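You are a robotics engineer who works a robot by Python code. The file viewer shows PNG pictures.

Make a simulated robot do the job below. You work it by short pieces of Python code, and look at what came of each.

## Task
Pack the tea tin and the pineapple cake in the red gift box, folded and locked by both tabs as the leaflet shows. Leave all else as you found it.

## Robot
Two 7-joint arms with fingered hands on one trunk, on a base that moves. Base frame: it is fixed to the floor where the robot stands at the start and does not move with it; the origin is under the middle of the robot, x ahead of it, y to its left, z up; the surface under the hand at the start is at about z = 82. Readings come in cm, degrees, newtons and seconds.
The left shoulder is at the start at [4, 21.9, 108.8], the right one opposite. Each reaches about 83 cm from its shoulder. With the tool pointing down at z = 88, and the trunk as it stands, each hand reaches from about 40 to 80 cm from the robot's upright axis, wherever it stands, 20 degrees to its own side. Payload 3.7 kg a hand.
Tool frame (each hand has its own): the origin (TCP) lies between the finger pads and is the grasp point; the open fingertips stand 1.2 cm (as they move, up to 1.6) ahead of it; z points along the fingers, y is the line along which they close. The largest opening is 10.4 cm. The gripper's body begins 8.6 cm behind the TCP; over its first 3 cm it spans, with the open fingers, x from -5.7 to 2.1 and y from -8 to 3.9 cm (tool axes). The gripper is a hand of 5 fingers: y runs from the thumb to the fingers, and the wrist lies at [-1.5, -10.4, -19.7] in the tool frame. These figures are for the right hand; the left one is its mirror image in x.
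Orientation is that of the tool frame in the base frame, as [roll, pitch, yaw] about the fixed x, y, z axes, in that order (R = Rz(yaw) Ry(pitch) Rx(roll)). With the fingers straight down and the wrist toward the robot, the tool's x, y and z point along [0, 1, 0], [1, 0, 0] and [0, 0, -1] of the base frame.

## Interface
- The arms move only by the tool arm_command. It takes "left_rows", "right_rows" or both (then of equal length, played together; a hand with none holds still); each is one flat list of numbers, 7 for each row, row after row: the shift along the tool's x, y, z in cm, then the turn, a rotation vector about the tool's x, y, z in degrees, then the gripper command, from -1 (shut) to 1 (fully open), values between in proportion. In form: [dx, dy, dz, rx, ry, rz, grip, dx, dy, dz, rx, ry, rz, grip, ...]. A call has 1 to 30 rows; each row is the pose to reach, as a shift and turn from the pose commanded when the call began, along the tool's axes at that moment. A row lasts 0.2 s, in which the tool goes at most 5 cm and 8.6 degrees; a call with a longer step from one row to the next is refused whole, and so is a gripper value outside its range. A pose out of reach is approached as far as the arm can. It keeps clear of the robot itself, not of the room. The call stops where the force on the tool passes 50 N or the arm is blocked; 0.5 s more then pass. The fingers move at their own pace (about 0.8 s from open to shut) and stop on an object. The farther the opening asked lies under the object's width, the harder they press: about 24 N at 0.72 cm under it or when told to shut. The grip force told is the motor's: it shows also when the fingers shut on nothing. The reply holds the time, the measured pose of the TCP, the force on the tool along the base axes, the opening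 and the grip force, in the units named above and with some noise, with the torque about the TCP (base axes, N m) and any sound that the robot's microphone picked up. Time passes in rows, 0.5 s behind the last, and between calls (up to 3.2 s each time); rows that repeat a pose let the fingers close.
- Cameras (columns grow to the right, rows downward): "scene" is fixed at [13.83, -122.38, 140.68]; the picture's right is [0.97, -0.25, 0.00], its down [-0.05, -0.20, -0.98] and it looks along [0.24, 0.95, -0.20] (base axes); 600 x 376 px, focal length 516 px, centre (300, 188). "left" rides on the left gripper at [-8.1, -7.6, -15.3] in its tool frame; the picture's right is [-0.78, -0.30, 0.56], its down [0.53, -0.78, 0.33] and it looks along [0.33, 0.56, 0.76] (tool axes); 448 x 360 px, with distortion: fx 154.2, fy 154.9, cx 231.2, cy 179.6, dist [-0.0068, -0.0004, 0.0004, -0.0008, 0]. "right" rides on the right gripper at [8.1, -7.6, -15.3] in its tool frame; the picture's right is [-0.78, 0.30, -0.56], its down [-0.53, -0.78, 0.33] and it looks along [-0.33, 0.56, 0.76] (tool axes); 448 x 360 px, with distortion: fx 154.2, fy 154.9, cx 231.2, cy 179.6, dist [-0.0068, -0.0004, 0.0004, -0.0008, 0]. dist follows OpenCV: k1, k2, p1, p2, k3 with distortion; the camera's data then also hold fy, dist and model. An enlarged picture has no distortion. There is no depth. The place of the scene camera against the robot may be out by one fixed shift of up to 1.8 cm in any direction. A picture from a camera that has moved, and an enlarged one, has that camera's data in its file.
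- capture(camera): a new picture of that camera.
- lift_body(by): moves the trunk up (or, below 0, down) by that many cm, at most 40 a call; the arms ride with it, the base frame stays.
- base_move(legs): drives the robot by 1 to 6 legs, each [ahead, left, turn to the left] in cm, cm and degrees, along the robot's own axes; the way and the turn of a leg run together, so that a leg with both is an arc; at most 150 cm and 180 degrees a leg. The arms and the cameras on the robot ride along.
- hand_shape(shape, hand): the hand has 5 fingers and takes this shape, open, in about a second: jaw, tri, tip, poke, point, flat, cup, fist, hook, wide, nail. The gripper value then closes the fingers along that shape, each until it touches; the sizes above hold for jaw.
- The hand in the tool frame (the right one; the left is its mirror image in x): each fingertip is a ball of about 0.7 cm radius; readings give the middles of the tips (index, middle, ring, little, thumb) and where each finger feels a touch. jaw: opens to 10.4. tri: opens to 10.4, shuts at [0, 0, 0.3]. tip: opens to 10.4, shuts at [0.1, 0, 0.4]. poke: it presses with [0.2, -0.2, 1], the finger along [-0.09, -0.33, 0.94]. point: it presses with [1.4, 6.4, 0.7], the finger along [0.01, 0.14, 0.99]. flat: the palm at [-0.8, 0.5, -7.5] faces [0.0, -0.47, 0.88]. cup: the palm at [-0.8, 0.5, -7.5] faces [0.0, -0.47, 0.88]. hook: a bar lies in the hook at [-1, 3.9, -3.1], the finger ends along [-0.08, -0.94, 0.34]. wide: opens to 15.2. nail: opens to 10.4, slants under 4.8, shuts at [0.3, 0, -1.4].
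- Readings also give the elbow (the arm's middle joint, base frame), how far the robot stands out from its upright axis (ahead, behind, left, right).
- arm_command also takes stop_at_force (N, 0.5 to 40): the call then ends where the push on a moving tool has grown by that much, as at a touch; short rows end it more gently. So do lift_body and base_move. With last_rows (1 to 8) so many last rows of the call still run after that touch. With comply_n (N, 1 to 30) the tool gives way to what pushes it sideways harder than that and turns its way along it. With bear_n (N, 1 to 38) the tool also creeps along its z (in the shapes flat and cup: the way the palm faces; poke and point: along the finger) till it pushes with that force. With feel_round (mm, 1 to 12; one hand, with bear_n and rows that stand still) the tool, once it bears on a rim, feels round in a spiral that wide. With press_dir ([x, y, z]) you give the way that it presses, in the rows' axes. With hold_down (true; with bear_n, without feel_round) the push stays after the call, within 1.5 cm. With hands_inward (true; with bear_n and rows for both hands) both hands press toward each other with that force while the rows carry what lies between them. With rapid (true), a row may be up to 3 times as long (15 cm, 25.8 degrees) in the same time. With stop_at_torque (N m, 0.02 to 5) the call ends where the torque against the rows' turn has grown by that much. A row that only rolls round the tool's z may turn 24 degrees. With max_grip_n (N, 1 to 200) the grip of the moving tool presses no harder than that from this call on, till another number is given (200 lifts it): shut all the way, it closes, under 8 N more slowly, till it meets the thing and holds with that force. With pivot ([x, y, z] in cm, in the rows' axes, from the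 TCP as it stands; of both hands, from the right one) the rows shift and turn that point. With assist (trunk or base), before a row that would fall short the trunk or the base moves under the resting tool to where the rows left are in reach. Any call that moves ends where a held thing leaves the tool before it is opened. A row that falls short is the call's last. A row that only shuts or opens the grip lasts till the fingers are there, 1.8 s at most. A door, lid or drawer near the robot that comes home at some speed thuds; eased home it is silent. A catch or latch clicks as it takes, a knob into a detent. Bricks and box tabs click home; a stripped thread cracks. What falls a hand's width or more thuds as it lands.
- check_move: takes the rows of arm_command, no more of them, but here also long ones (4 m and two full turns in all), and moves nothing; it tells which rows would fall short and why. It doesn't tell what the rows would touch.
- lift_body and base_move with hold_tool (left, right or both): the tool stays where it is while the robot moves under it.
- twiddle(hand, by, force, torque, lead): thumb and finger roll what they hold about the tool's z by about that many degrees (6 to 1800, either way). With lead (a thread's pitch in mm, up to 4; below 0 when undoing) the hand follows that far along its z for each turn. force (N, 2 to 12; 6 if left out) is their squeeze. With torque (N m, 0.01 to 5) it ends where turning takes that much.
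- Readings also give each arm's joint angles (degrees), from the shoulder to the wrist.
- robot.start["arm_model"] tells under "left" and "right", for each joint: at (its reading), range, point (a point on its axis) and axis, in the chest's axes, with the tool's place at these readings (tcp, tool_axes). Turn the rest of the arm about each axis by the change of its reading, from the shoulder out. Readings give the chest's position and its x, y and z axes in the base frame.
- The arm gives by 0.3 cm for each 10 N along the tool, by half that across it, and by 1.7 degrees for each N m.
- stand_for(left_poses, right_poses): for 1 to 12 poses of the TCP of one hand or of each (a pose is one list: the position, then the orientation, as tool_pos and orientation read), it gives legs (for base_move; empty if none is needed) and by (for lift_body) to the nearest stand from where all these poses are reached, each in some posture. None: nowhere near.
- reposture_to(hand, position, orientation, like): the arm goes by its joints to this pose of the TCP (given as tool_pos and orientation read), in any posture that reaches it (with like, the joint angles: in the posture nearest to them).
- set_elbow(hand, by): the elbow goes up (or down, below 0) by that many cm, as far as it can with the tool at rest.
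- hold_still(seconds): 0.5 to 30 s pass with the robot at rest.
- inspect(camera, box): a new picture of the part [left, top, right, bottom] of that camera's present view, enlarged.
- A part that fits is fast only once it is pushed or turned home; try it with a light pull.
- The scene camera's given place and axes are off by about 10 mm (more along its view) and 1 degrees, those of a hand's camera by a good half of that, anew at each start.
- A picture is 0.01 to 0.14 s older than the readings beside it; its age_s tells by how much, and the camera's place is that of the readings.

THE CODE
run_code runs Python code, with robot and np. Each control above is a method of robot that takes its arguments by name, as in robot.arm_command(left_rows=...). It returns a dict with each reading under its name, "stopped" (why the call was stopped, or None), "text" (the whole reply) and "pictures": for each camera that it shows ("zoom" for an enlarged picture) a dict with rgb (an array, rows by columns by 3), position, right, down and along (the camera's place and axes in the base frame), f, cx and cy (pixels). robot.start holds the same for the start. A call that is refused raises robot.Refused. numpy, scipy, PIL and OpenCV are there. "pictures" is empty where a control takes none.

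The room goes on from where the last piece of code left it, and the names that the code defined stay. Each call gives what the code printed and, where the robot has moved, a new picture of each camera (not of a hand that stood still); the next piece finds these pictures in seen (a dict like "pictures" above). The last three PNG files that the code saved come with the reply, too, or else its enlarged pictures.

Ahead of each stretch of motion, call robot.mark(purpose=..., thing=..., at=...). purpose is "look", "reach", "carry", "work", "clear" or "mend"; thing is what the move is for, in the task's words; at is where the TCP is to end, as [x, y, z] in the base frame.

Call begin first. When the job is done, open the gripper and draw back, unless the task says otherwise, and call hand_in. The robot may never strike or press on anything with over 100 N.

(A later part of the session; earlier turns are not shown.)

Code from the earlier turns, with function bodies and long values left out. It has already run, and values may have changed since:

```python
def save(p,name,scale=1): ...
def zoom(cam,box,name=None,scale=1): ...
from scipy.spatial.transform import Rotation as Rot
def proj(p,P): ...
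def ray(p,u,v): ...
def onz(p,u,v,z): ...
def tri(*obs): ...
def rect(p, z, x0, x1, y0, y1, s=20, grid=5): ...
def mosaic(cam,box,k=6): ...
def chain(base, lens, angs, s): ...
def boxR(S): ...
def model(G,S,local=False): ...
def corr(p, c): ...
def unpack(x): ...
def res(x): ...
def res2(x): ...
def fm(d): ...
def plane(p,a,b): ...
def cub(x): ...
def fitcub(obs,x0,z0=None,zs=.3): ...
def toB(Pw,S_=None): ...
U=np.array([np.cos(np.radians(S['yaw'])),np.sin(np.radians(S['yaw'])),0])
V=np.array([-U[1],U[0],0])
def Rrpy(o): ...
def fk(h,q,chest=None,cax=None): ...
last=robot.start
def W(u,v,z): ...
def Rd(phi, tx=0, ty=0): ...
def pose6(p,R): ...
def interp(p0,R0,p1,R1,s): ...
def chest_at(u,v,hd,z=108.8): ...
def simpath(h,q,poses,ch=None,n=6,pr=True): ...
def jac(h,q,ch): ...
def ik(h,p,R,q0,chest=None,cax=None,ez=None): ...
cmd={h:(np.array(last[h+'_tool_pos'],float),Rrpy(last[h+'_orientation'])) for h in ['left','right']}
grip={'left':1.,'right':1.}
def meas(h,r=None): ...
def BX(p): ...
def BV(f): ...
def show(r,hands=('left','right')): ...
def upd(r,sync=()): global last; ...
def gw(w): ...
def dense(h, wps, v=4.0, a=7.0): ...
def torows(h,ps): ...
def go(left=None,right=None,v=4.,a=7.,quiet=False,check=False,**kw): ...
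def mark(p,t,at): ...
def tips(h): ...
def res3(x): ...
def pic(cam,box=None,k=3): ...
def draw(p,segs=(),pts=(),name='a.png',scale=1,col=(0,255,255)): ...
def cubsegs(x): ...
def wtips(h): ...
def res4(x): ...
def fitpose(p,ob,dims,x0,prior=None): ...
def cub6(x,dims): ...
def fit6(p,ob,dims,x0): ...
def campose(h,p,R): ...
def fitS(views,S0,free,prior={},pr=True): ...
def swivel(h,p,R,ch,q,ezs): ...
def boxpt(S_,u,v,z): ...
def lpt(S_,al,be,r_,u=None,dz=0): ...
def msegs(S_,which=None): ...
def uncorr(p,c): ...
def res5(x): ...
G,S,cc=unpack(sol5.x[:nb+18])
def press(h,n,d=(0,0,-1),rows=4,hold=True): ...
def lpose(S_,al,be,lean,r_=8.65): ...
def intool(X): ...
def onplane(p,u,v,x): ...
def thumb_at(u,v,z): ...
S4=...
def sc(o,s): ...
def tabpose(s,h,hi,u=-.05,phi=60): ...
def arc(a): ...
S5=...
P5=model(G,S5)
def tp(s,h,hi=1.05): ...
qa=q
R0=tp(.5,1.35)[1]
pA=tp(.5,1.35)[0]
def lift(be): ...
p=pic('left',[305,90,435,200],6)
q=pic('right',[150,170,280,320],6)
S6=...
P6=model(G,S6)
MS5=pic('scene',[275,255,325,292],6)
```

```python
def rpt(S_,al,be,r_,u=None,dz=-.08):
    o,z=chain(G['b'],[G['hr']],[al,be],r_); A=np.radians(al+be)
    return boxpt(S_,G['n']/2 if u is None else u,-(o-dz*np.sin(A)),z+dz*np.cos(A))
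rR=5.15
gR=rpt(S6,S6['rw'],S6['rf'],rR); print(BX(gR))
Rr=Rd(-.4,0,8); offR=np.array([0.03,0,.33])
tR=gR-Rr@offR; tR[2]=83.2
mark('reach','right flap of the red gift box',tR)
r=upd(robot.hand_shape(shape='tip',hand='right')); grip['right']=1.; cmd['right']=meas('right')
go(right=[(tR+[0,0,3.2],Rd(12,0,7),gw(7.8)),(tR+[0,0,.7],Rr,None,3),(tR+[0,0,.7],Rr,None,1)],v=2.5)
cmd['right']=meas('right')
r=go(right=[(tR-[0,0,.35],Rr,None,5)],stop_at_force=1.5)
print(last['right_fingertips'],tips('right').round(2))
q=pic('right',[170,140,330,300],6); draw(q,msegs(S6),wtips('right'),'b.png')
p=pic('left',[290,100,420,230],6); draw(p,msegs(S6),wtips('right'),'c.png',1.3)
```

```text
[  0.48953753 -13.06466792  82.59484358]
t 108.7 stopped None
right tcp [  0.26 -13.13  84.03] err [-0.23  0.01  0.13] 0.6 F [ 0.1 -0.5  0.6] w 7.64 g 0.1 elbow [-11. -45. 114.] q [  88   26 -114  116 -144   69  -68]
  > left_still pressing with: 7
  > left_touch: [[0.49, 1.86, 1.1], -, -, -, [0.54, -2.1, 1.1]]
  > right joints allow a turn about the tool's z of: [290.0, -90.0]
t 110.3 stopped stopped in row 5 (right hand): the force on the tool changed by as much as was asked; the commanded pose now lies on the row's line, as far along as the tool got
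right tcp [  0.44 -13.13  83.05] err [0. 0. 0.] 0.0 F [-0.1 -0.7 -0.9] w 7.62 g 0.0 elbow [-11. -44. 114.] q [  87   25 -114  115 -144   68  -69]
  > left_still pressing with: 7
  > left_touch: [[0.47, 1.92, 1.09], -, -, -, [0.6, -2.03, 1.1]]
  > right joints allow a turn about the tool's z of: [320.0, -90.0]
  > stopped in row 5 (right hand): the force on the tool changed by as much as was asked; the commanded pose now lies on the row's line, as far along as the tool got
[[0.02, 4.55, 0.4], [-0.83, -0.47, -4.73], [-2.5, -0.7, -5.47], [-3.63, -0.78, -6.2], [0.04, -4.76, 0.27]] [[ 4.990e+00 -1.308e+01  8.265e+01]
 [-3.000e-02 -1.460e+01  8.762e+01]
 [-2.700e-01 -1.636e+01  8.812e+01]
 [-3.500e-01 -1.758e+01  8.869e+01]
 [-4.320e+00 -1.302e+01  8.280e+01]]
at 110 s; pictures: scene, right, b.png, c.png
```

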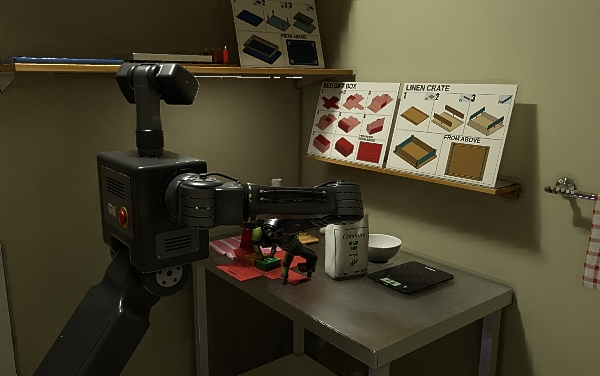

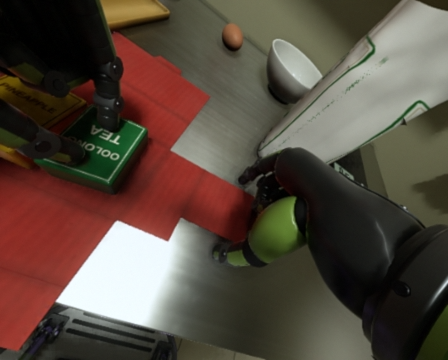

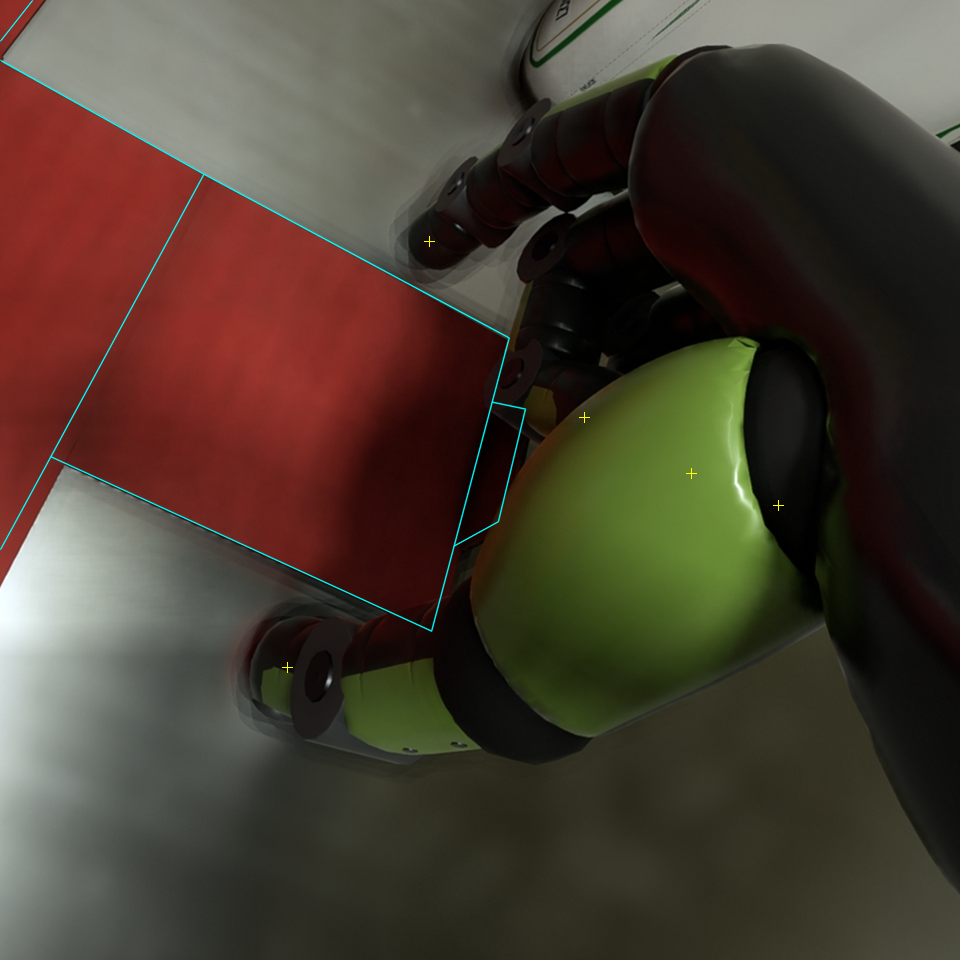

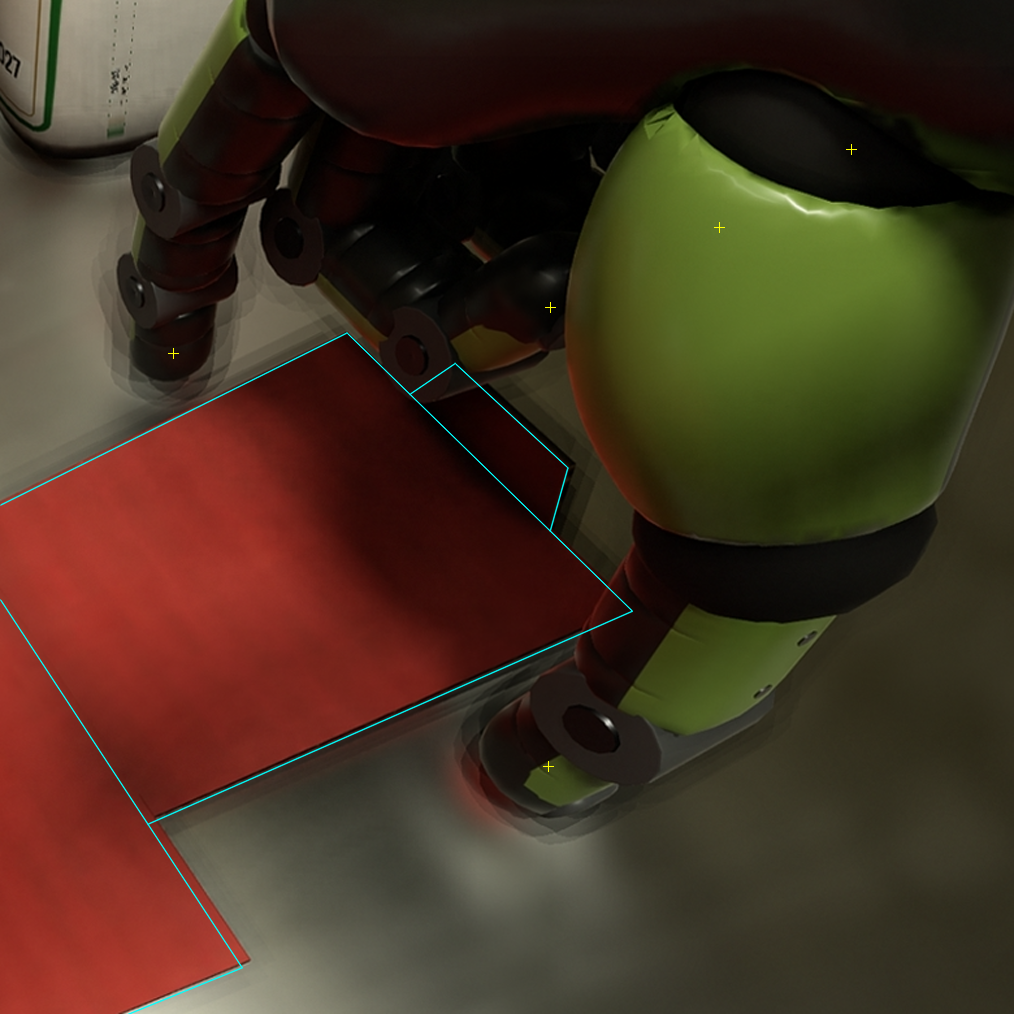

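```python
p0,R0=cmd['right']
mark('work','right wall of the red gift box',rpt(S6,50,62,rR))
r=go(right=[(p0+U*.15+[0,0,.03],R0,-1)],max_grip_n=5); print(last['right_fingertips'],tips('right').round(2))
S6.update(x=S6['x']+.08*U[0]-.06*V[0],y=S6['y']+.08*U[1]-.06*V[1],z=82.26)
# where the pinch axis lies in the tool, taken from the flap's place
pm,Rm=meas('right'); cmd['right']=(pm,Rm)
gR=rpt(S6,S6['rw'],S6['rf'],rR); offR=Rm.T@(gR-pm); print(offR.round(2))
offR0=offR.copy(); offR=np.array([offR[0],offR[1],.4])
def rpose(S_,al,be,lean,r_=None):
    R=Rd(S_['yaw']-23.48,0,lean); return (rpt(S_,al,be,r_ or rR)-R@offR,R)
if 5.9<r['right_width']<6.8:
    r=go(right=[rpose(S6,4,10,8),rpose(S6,9,22,8),rpose(S6,17,32,9),rpose(S6,28,40,10),rpose(S6,40,50,12),rpose(S6,50,62,15)],v=1.0)
S7=dict(S6,rw=50,rf=62)
q=pic('right',[120,140,330,320],5); draw(q,msegs(S7),wtips('right'),'b.png')
p=pic('left',[250,100,420,250],6); draw(p,msegs(S7),wtips('right'),'c.png',1)
```

```text
t 111.0 stopped None
right tcp [  0.61 -13.12  83.16] err [0.02 0.   0.08] 0.2 F [0.4 0.  0.2] w 6.16 g 0.1 elbow [-11. -44. 114.] q [  87   25 -114  114 -144   68  -69]
  > left_still pressing with: 7
  > left_touch: [[0.53, 1.93, 1.08], -, -, -, [0.5, -2.05, 1.09]]
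  > right_touch: [[-0.44, 4.05, 1.04], -, -, -, -]
  > right joints allow a turn about the tool's z of: [320.0, -90.0]
[[0.02, 3.73, 0.36], [-0.83, -0.47, -4.73], [-2.5, -0.7, -5.47], [-3.63, -0.78, -6.2], [-0.02, -3.75, 0.34]] [[  4.34 -13.08  82.81]
 [  0.13 -14.6   87.73]
 [ -0.12 -16.35  88.23]
 [ -0.21 -17.57  88.79]
 [ -3.14 -13.06  82.82]]
[-0.09 -0.04  0.59]
t 114.9 stopped None
right tcp [ 0.59 -4.39 91.03] err [-0.07  0.06 -0.08] 0.1 F [-0.1  0.5  0. ] w 0.0 g 5.2 elbow [ -9. -40. 117.] q [  92   16 -104  112 -134   72  -68]
  > left_still pressing with: 7
  > left_touch: [[0.5, 1.96, 1.04], -, -, -, [0.46, -2.08, 1.09]]
  > right joints allow a turn about the tool's z of: [310.0, -140.0]
at 115 s; pictures: scene, right, b.png, c.png
```

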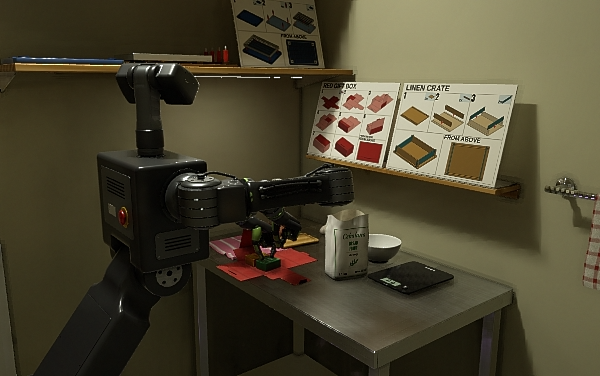

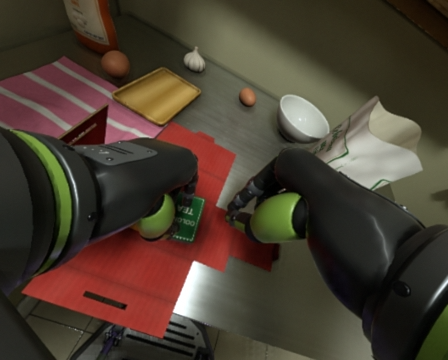

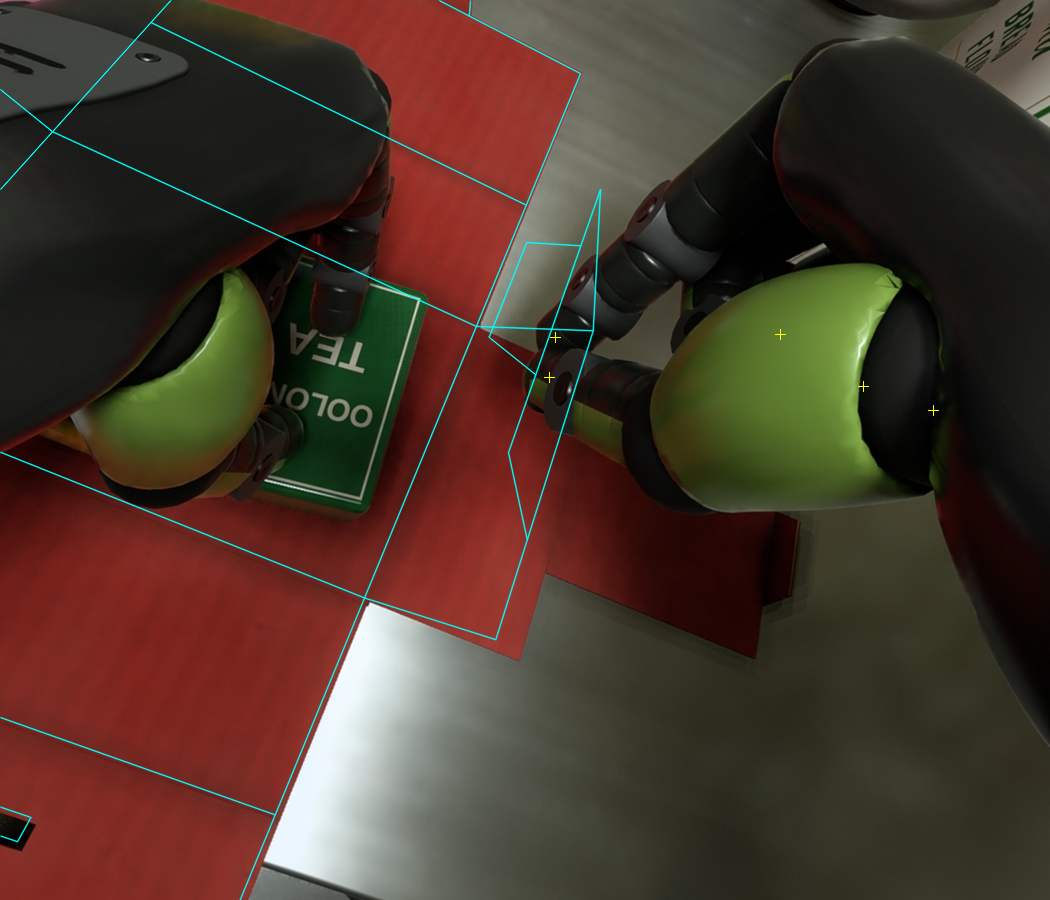

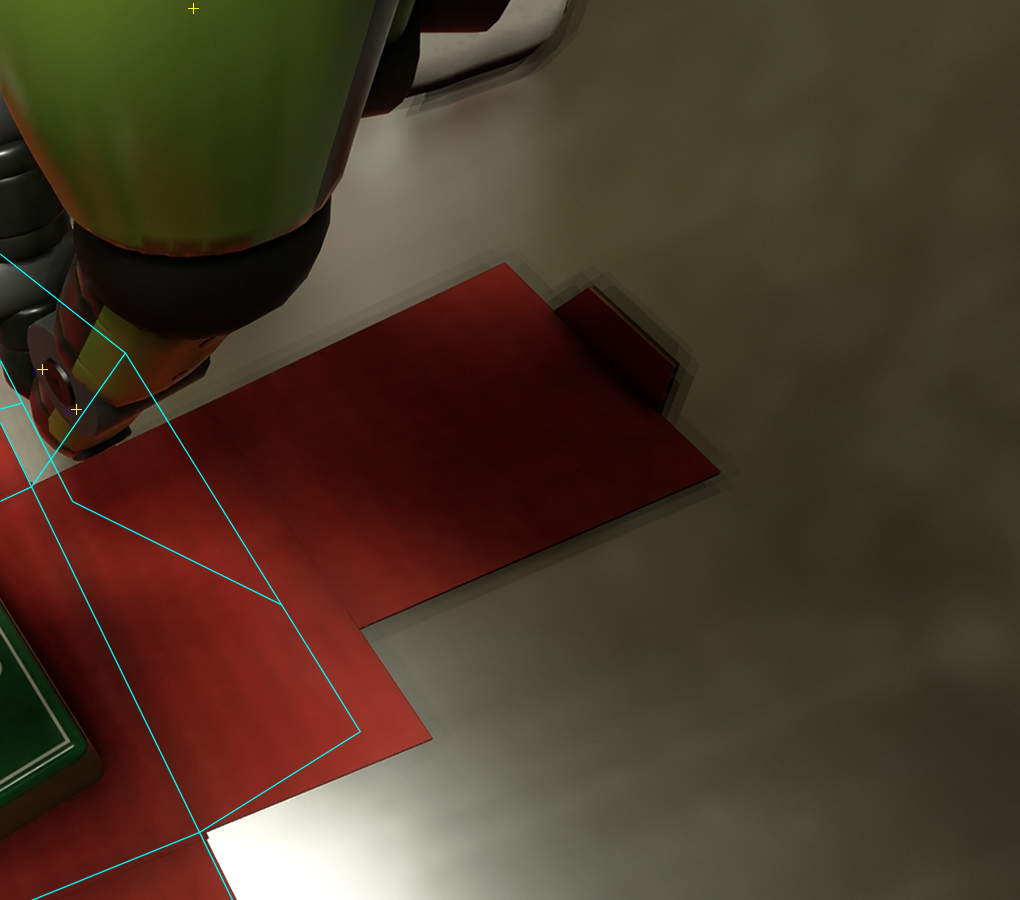

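```python
S7=fitS([(q,dict(RFF=(756,657),RWN=(546,573),RWF=(521,660),FFR=(368,601),LidR=(582,74)),1.5),(p,dict(RFF=(721,471),RTbF=(661,411),RTtF=(674,367),RTtB=(590,288),RTbB=(554,309),RFB=(505,262),RWN=(360,628),RWF=(433,738),FFR=(206,831)),1.5)],dict(S6),['z','rt','rf','rw','x','y'])
P7=model(G,S7)
for k in ['FFR','RWN','RFF','RTbF','RTbB','RTtF','RTtB']: print(k,BX(P7[k]).round(2),end='; ')
MS6=pic('scene',[275,255,325,292],6); save(MS6,'c.png',3.5)
```

```text
z=82.24 rt=83.39 rf=-3.00 rw=2.49 x=40.71 y=35.58 | centre [-0.55  4.28 82.24] turn -0.4 rms 1.0 max 2.1
FFR [-5.06 -3.3  82.23]; RWN [-2.63 -8.06 82.44]; RFF [ -2.68 -15.65  82.37]; RTbF [ -1.05 -15.66  82.37]; RTbB [  2.15 -15.68  82.37]; RTtF [ -0.65 -15.81  83.51]; RTtB [  1.75 -15.82  83.52];
at 115 s; pictures: c.png
```

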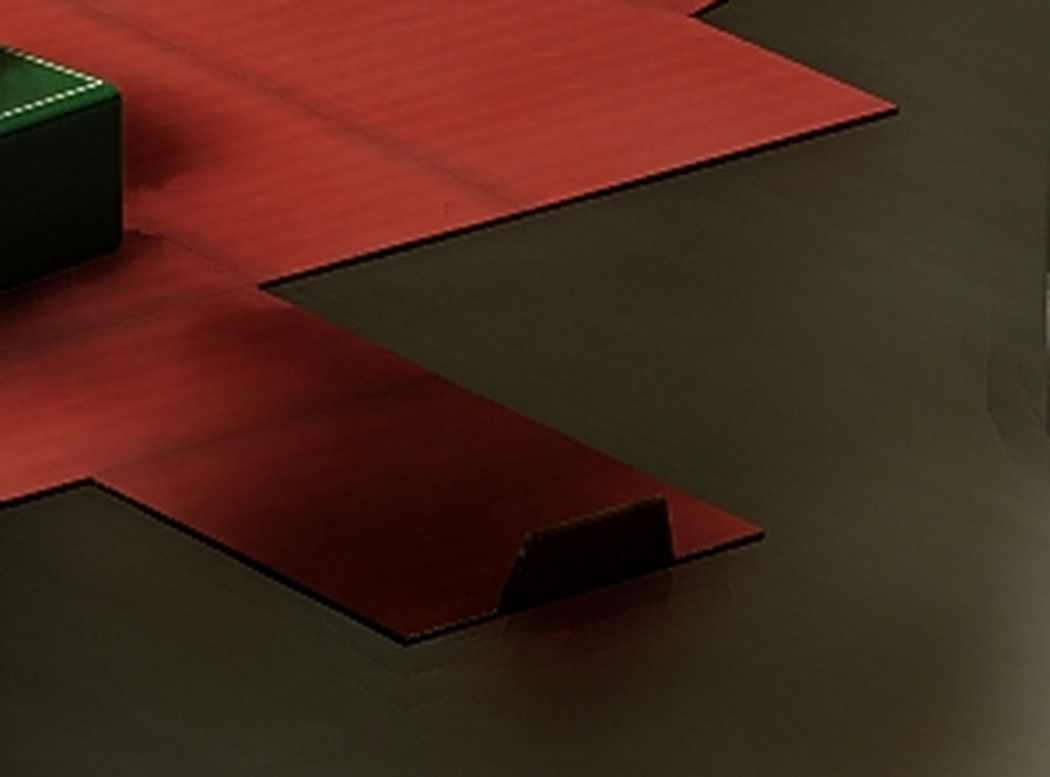

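```python
Rr=Rd(-.4,0,8); gT=W(.55,-15.83,83.2); offT=np.array([0,0,.36]); tT=gT-Rr@offT
mark('mend','right tab of the red gift box',tT)
cmd['right']=meas('right')
go(right=[(W(.55,-12,89.5),Rd(-.4,0,10),gw(4.4)),(tT+[0,0,2.2],Rr),(tT+[0,0,.25],Rr,None,3),(tT+[0,0,.25],Rr,None,1)],v=3)
print(last['right_fingertips'],tips('right').round(2))
q=pic('right',[190,150,310,280],6); draw(q,msegs(S7),wtips('right'),'b.png',1.2)
p=pic('left',[320,110,430,220],6); draw(p,msegs(S7),wtips('right'),'c.png',1.4)
```

```text
t 117.1 stopped None
right tcp [  0.7  -16.06  83.84] err [ 0.15 -0.18  0.03] 0.2 F [ 0.9 -0.1 -0.3] w 4.47 g 0.2 elbow [-12. -47. 115.] q [  88   31 -114  117 -145   67  -72]
  > left_still pressing with: 7
  > left_touch: [[0.47, 1.95, 1.09], -, -, -, [0.53, -1.97, 1.06]]
  > right joints allow a turn about the tool's z of: [330.0, -80.0]
[[-0.02, 2.96, 0.37], [-0.91, -0.47, -4.67], [-2.43, -0.64, -5.49], [-3.61, -0.84, -6.2], [-0.04, -2.96, 0.31]] [[ 3.660e+00 -1.605e+01  8.347e+01]
 [ 2.200e-01 -1.760e+01  8.834e+01]
 [ 4.000e-02 -1.922e+01  8.895e+01]
 [-1.700e-01 -2.048e+01  8.949e+01]
 [-2.260e+00 -1.603e+01  8.353e+01]]
at 117 s; pictures: scene, right, b.png, c.png
```

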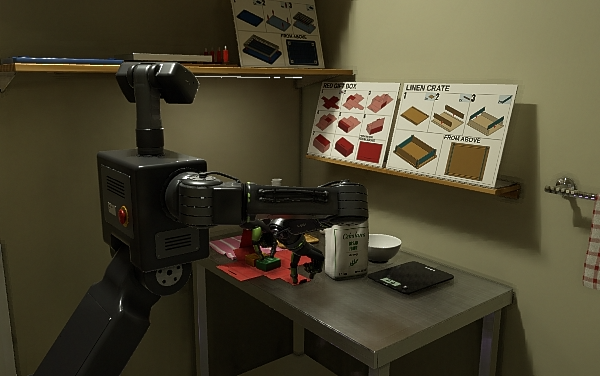

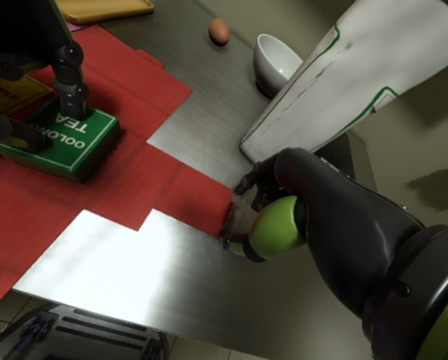

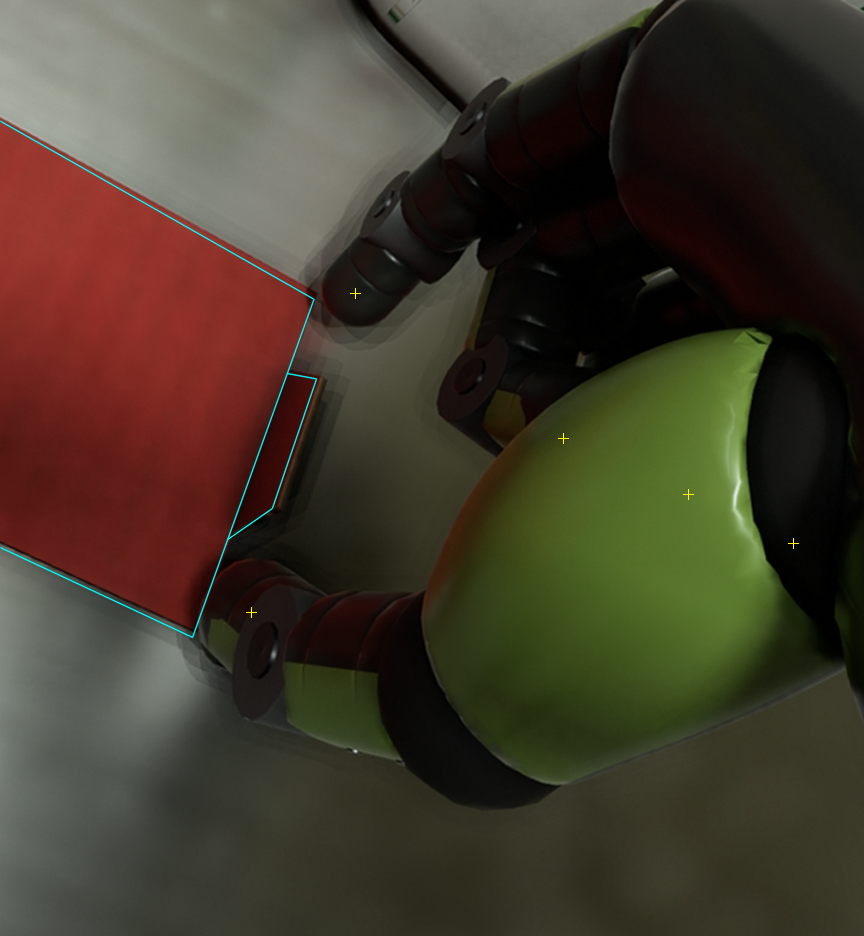

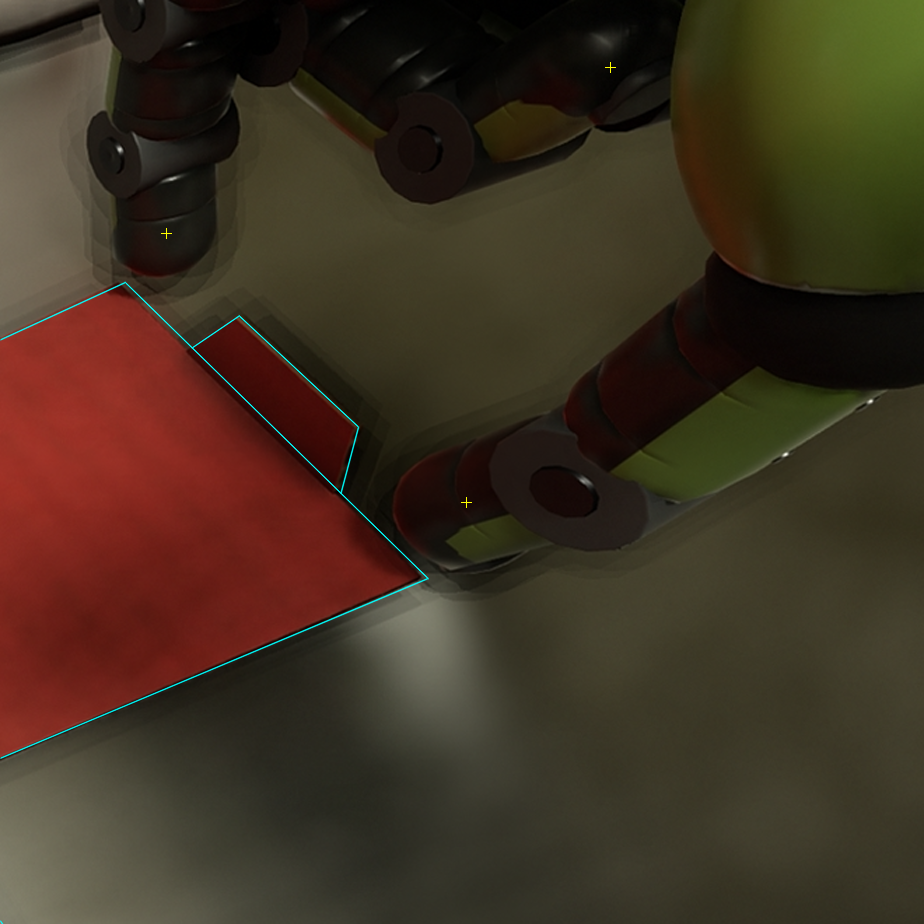

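```python
p0,R0=cmd['right']; p1=p0-U*.1+V*.22+[0,0,-.3]
go(right=[(p1,R0,gw(3.6),2)],quiet=True)
mark('work','right flap of the red gift box',p1+V*3+[0,0,5])
r=go(right=[(p1,R0,-1)],max_grip_n=4); print(last['right_fingertips'],tips('right').round(2))
if 2.3<r['right_width']<3.3 and r['right_gripper_force']>2:
    def liftT(al,be):
        def pt(al,be):
            A=np.radians(al+be); o,z=chain(G['b'],[G['hr']],[al,be],7.72); return boxpt(S7,0,-(o-.8*np.sin(A)),z+.8*np.cos(A))
        return p1+pt(al,be)-pt(2.5,-3),R0
    r=go(right=[liftT(3,4),liftT(6,12),liftT(11,21),liftT(18,29),liftT(26,36),liftT(32,42)],v=1.3)
S8=dict(S7,rw=32,rf=42)
q=pic('right',[150,150,310,310],6); draw(q,msegs(S8),wtips('right'),'b.png',1)
p=pic('left',[280,80,430,230],6); draw(p,msegs(S8),wtips('right'),'c.png',1.1)
```

```text
t 119.2 stopped None
right tcp [  0.54 -15.83  83.41] err [ 0.1  -0.17 -0.1 ] 0.2 F [-0.4 -0.1  0.4] w 1.94 g 3.0 elbow [-12. -47. 114.] q [  88   31 -114  117 -145   67  -71]
  > left_mean force: [0.25, 0.8, 7.19]
  > left_still pressing with: 7
  > left_touch: [[0.54, 1.91, 1.06], -, -, -, [0.46, -2.01, 1.05]]
  > right_mean force: [-0.19, 0.31, 0.02]
  > right_touch: [[-0.36, 1.49, 1.01], -, -, -, [-0.41, -1.44, 0.97]]
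  > right joints allow a turn about the tool's z of: [330.0, -70.0]
[[0.11, 1.43, 0.31], [-0.8, -0.32, -5.06], [-2.47, -0.75, -5.94], [-3.6, -0.79, -6.44], [-0.01, -1.26, 0.23]] [[  1.98 -15.69  83.12]
 [  0.22 -17.32  88.31]
 [ -0.22 -19.09  88.96]
 [ -0.27 -20.27  89.3 ]
 [ -0.72 -15.8   83.18]]
at 119 s; pictures: scene, right, b.png, c.png
```

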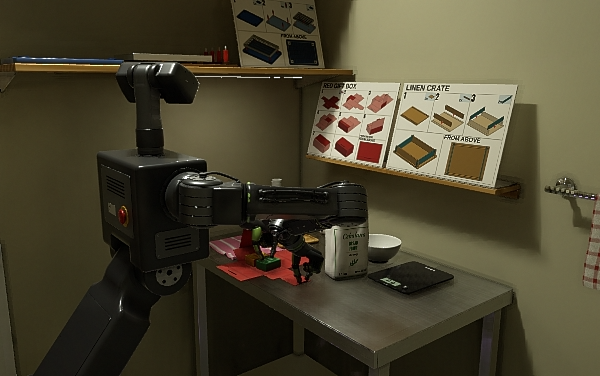

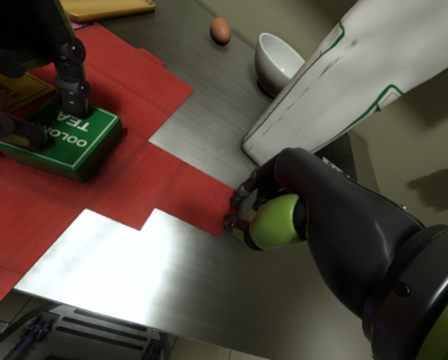

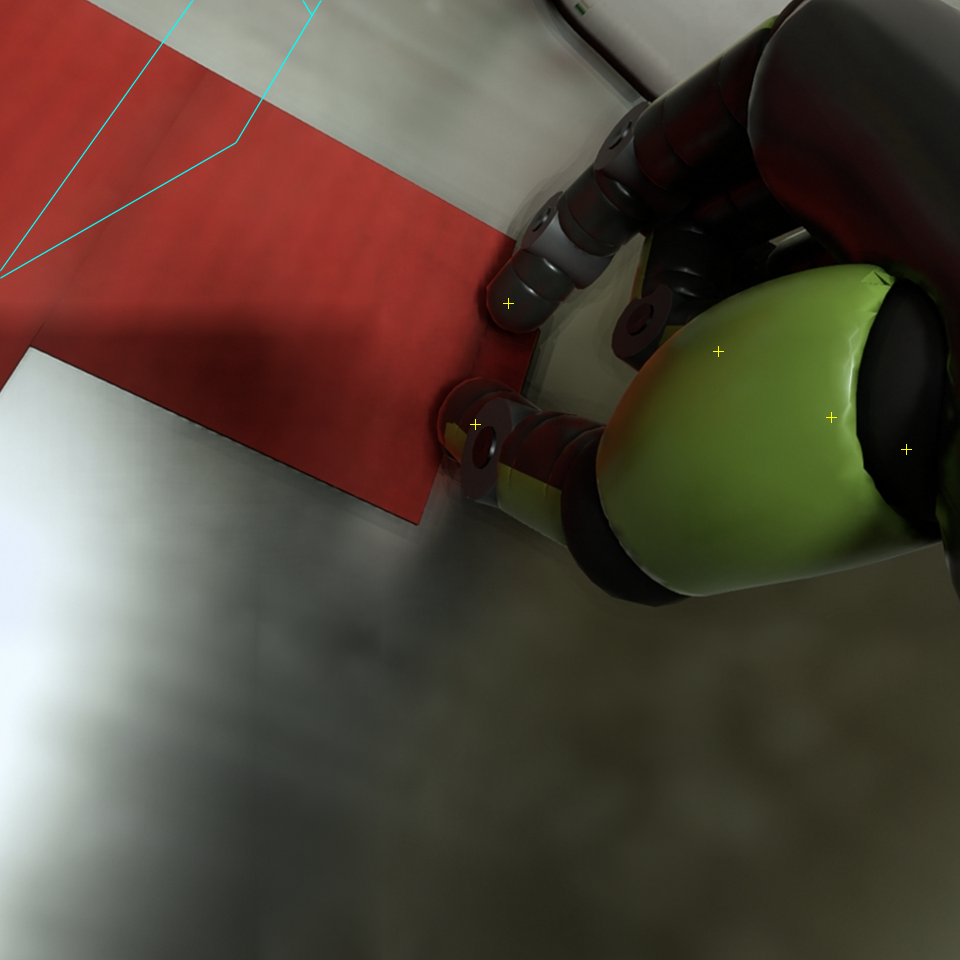

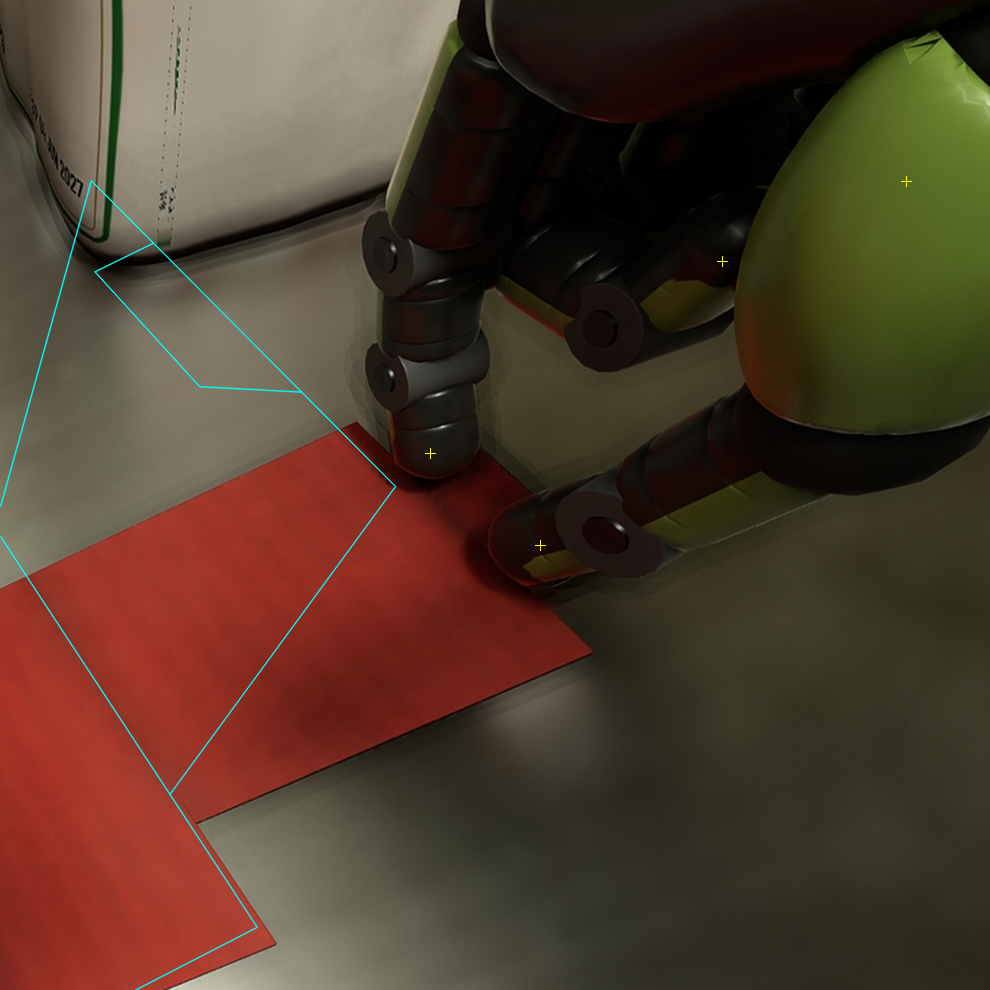

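```python
p1,R0=cmd['right']
def liftT(al,be):
    def pt(al,be):
        A=np.radians(al+be); o,z=chain(G['b'],[G['hr']],[al,be],7.85); return boxpt(S7,0,-(o-.1*np.sin(A)),z+.1*np.cos(A))
    b=np.radians(al+be); Rn=Rot.from_rotvec(-U*b*.0).as_matrix()@R0
    return p1+pt(al,be)-pt(1.5,-2),Rn
mark('work','right flap of the red gift box',liftT(12,24)[0])
r=go(right=[liftT(1.5,1),liftT(2,6),liftT(4,12),liftT(8,18),liftT(12,24)],v=.9)
S8=dict(S7,rw=12,rf=24,rt=40)
q=pic('right',[150,150,310,310],6); draw(q,msegs(S8),wtips('right'),'b.png',1)
p=pic('left',[280,80,430,230],6); draw(p,msegs(S8),wtips('right'),'c.png',1.1)
```

```text
t 120.3 stopped stopped in row 3 (right hand): the held thing left the tool; the commanded pose is now the measured one
right tcp [  0.59 -15.82  84.23] err [0. 0. 0.] 0.0 F [ 0.4 -0.3 -0.3] w 0.72 g 0.1 elbow [-12. -47. 115.] q [  88   31 -114  118 -144   67  -72]
  > left_still pressing with: 7
  > left_touch: [[0.47, 1.87, 1.15], -, -, -, [0.51, -2.1, 1.13]]
  > right joints allow a turn about the tool's z of: [330.0, -70.0]
  > stopped in row 3 (right hand): the held thing left the tool; the commanded pose is now the measured one
at 120 s; pictures: scene, right, b.png, c.png
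```

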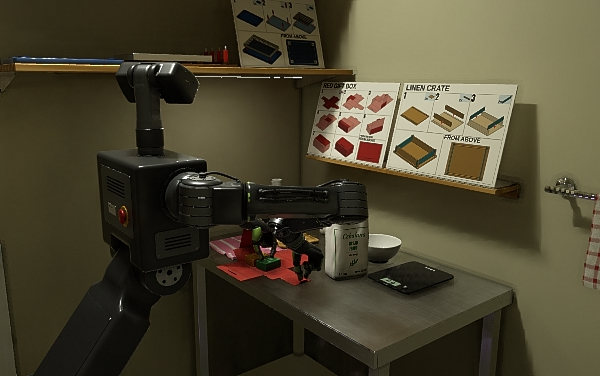

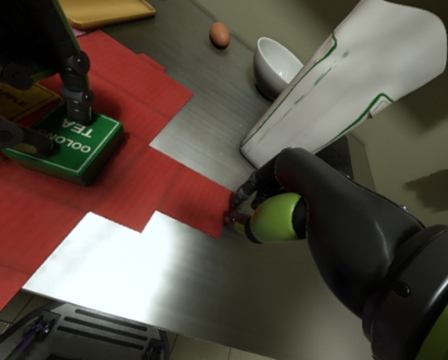

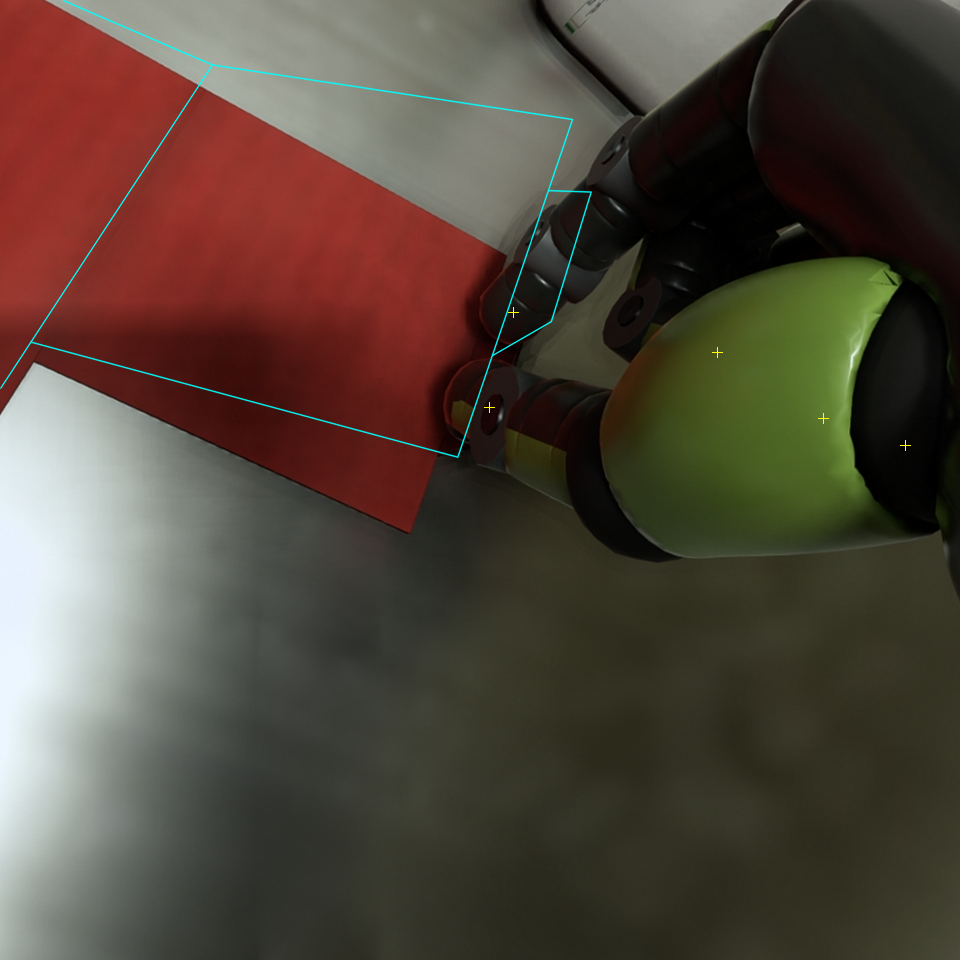

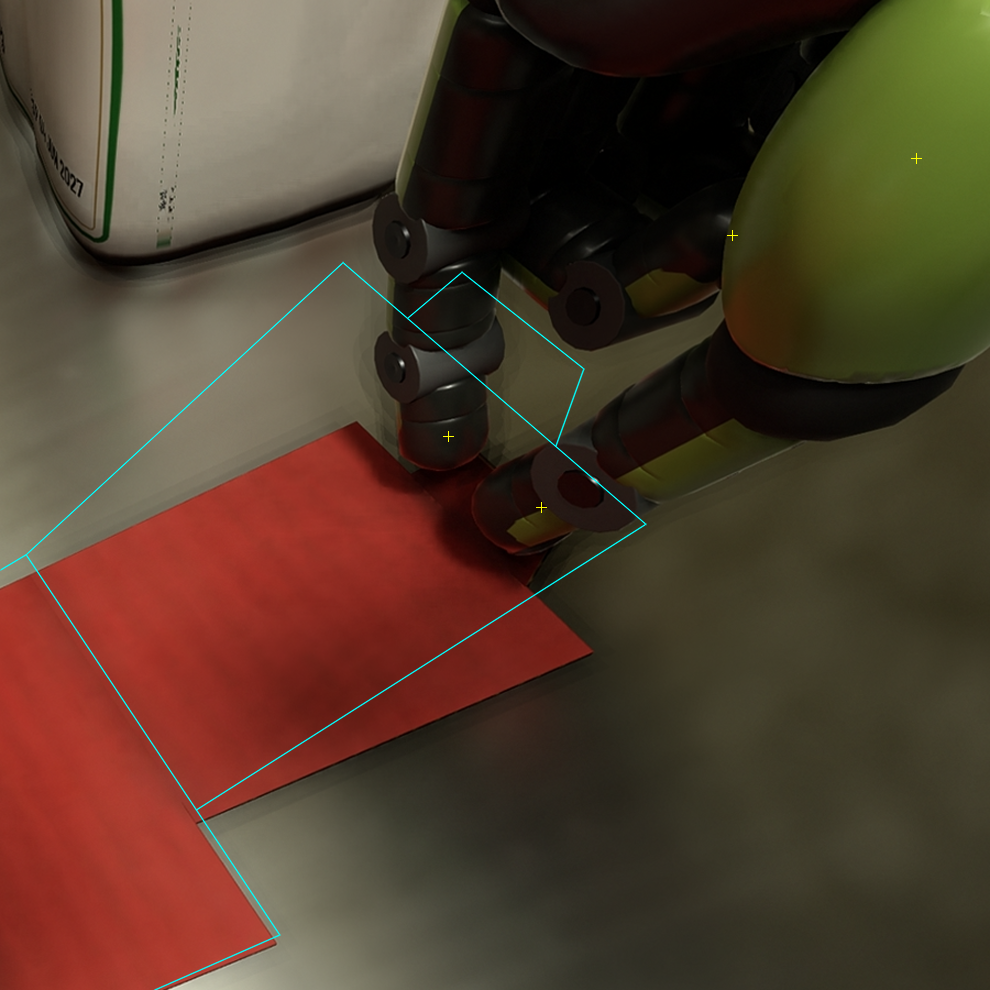

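```python
cmd['right']=meas('right'); zt=82.06; vc=-15.67
def bp(s,h): return (W(.58,vc-s,zt+h)-Rr@np.array([0,0,.35]),Rr)
mark('mend','right tab of the red gift box',bp(-.1,1.38)[0])
r=go(right=[(*bp(.5,2.3),gw(.3)),bp(1.7,2.1),bp(2.2,1.4),bp(2.05,.98),bp(1.4,.95),bp(.9,1.02),bp(.55,1.25),bp(.15,1.38),bp(-.12,1.36),(*bp(-.12,1.36),None,2)],v=.7)
print(tips('right').round(2))
pa=pic('left',[330,110,430,210],6); save(pa,'a.png',1.4)
mark('clear','right tab of the red gift box',bp(0,3.5)[0])
r=go(right=[bp(.5,1.6),bp(.8,2.4),(W(.55,-14,85.5),Rd(-.4,0,0))],v=1.5,quiet=True)
r=upd(robot.hand_shape(shape='nail',hand='right')); grip['right']=1.
q=pic('right',[150,150,310,310],6); draw(q,msegs(dict(S7,rt=90)),wtips('right'),'b.png',1)
p=pic('left',[280,100,430,230],6); draw(p,msegs(dict(S7,rt=90)),wtips('right'),'c.png',1.2)
```

```text
t 123.2 stopped None
right tcp [  0.58 -15.5   83.81] err [0.   0.1  0.04] 0.2 F [-0.7  0.3  1.2] w 0.0 g 0.2 elbow [-12. -47. 114.] q [  87   30 -114  117 -145   68  -72]
  > left_mean force: [0.51, 0.96, 7.34]
  > left_still pressing with: 7
  > left_touch: [[0.45, 1.91, 1.11], -, -, -, [0.52, -2.0, 1.11]]
  > right_mean force: [-0.06, -0.58, 0.81]
  > right_touch: [[0.34, 1.17, 1.32], -, -, -, -]
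  > right joints allow a turn about the tool's z of: [330.0, -70.0]
[[  1.5  -15.26  83.33]
 [  0.31 -17.01  88.32]
 [ -0.17 -18.73  88.89]
 [ -0.19 -19.89  89.42]
 [ -0.35 -15.5   83.53]]
at 126 s; pictures: scene, right, a.png, b.png, c.png
```

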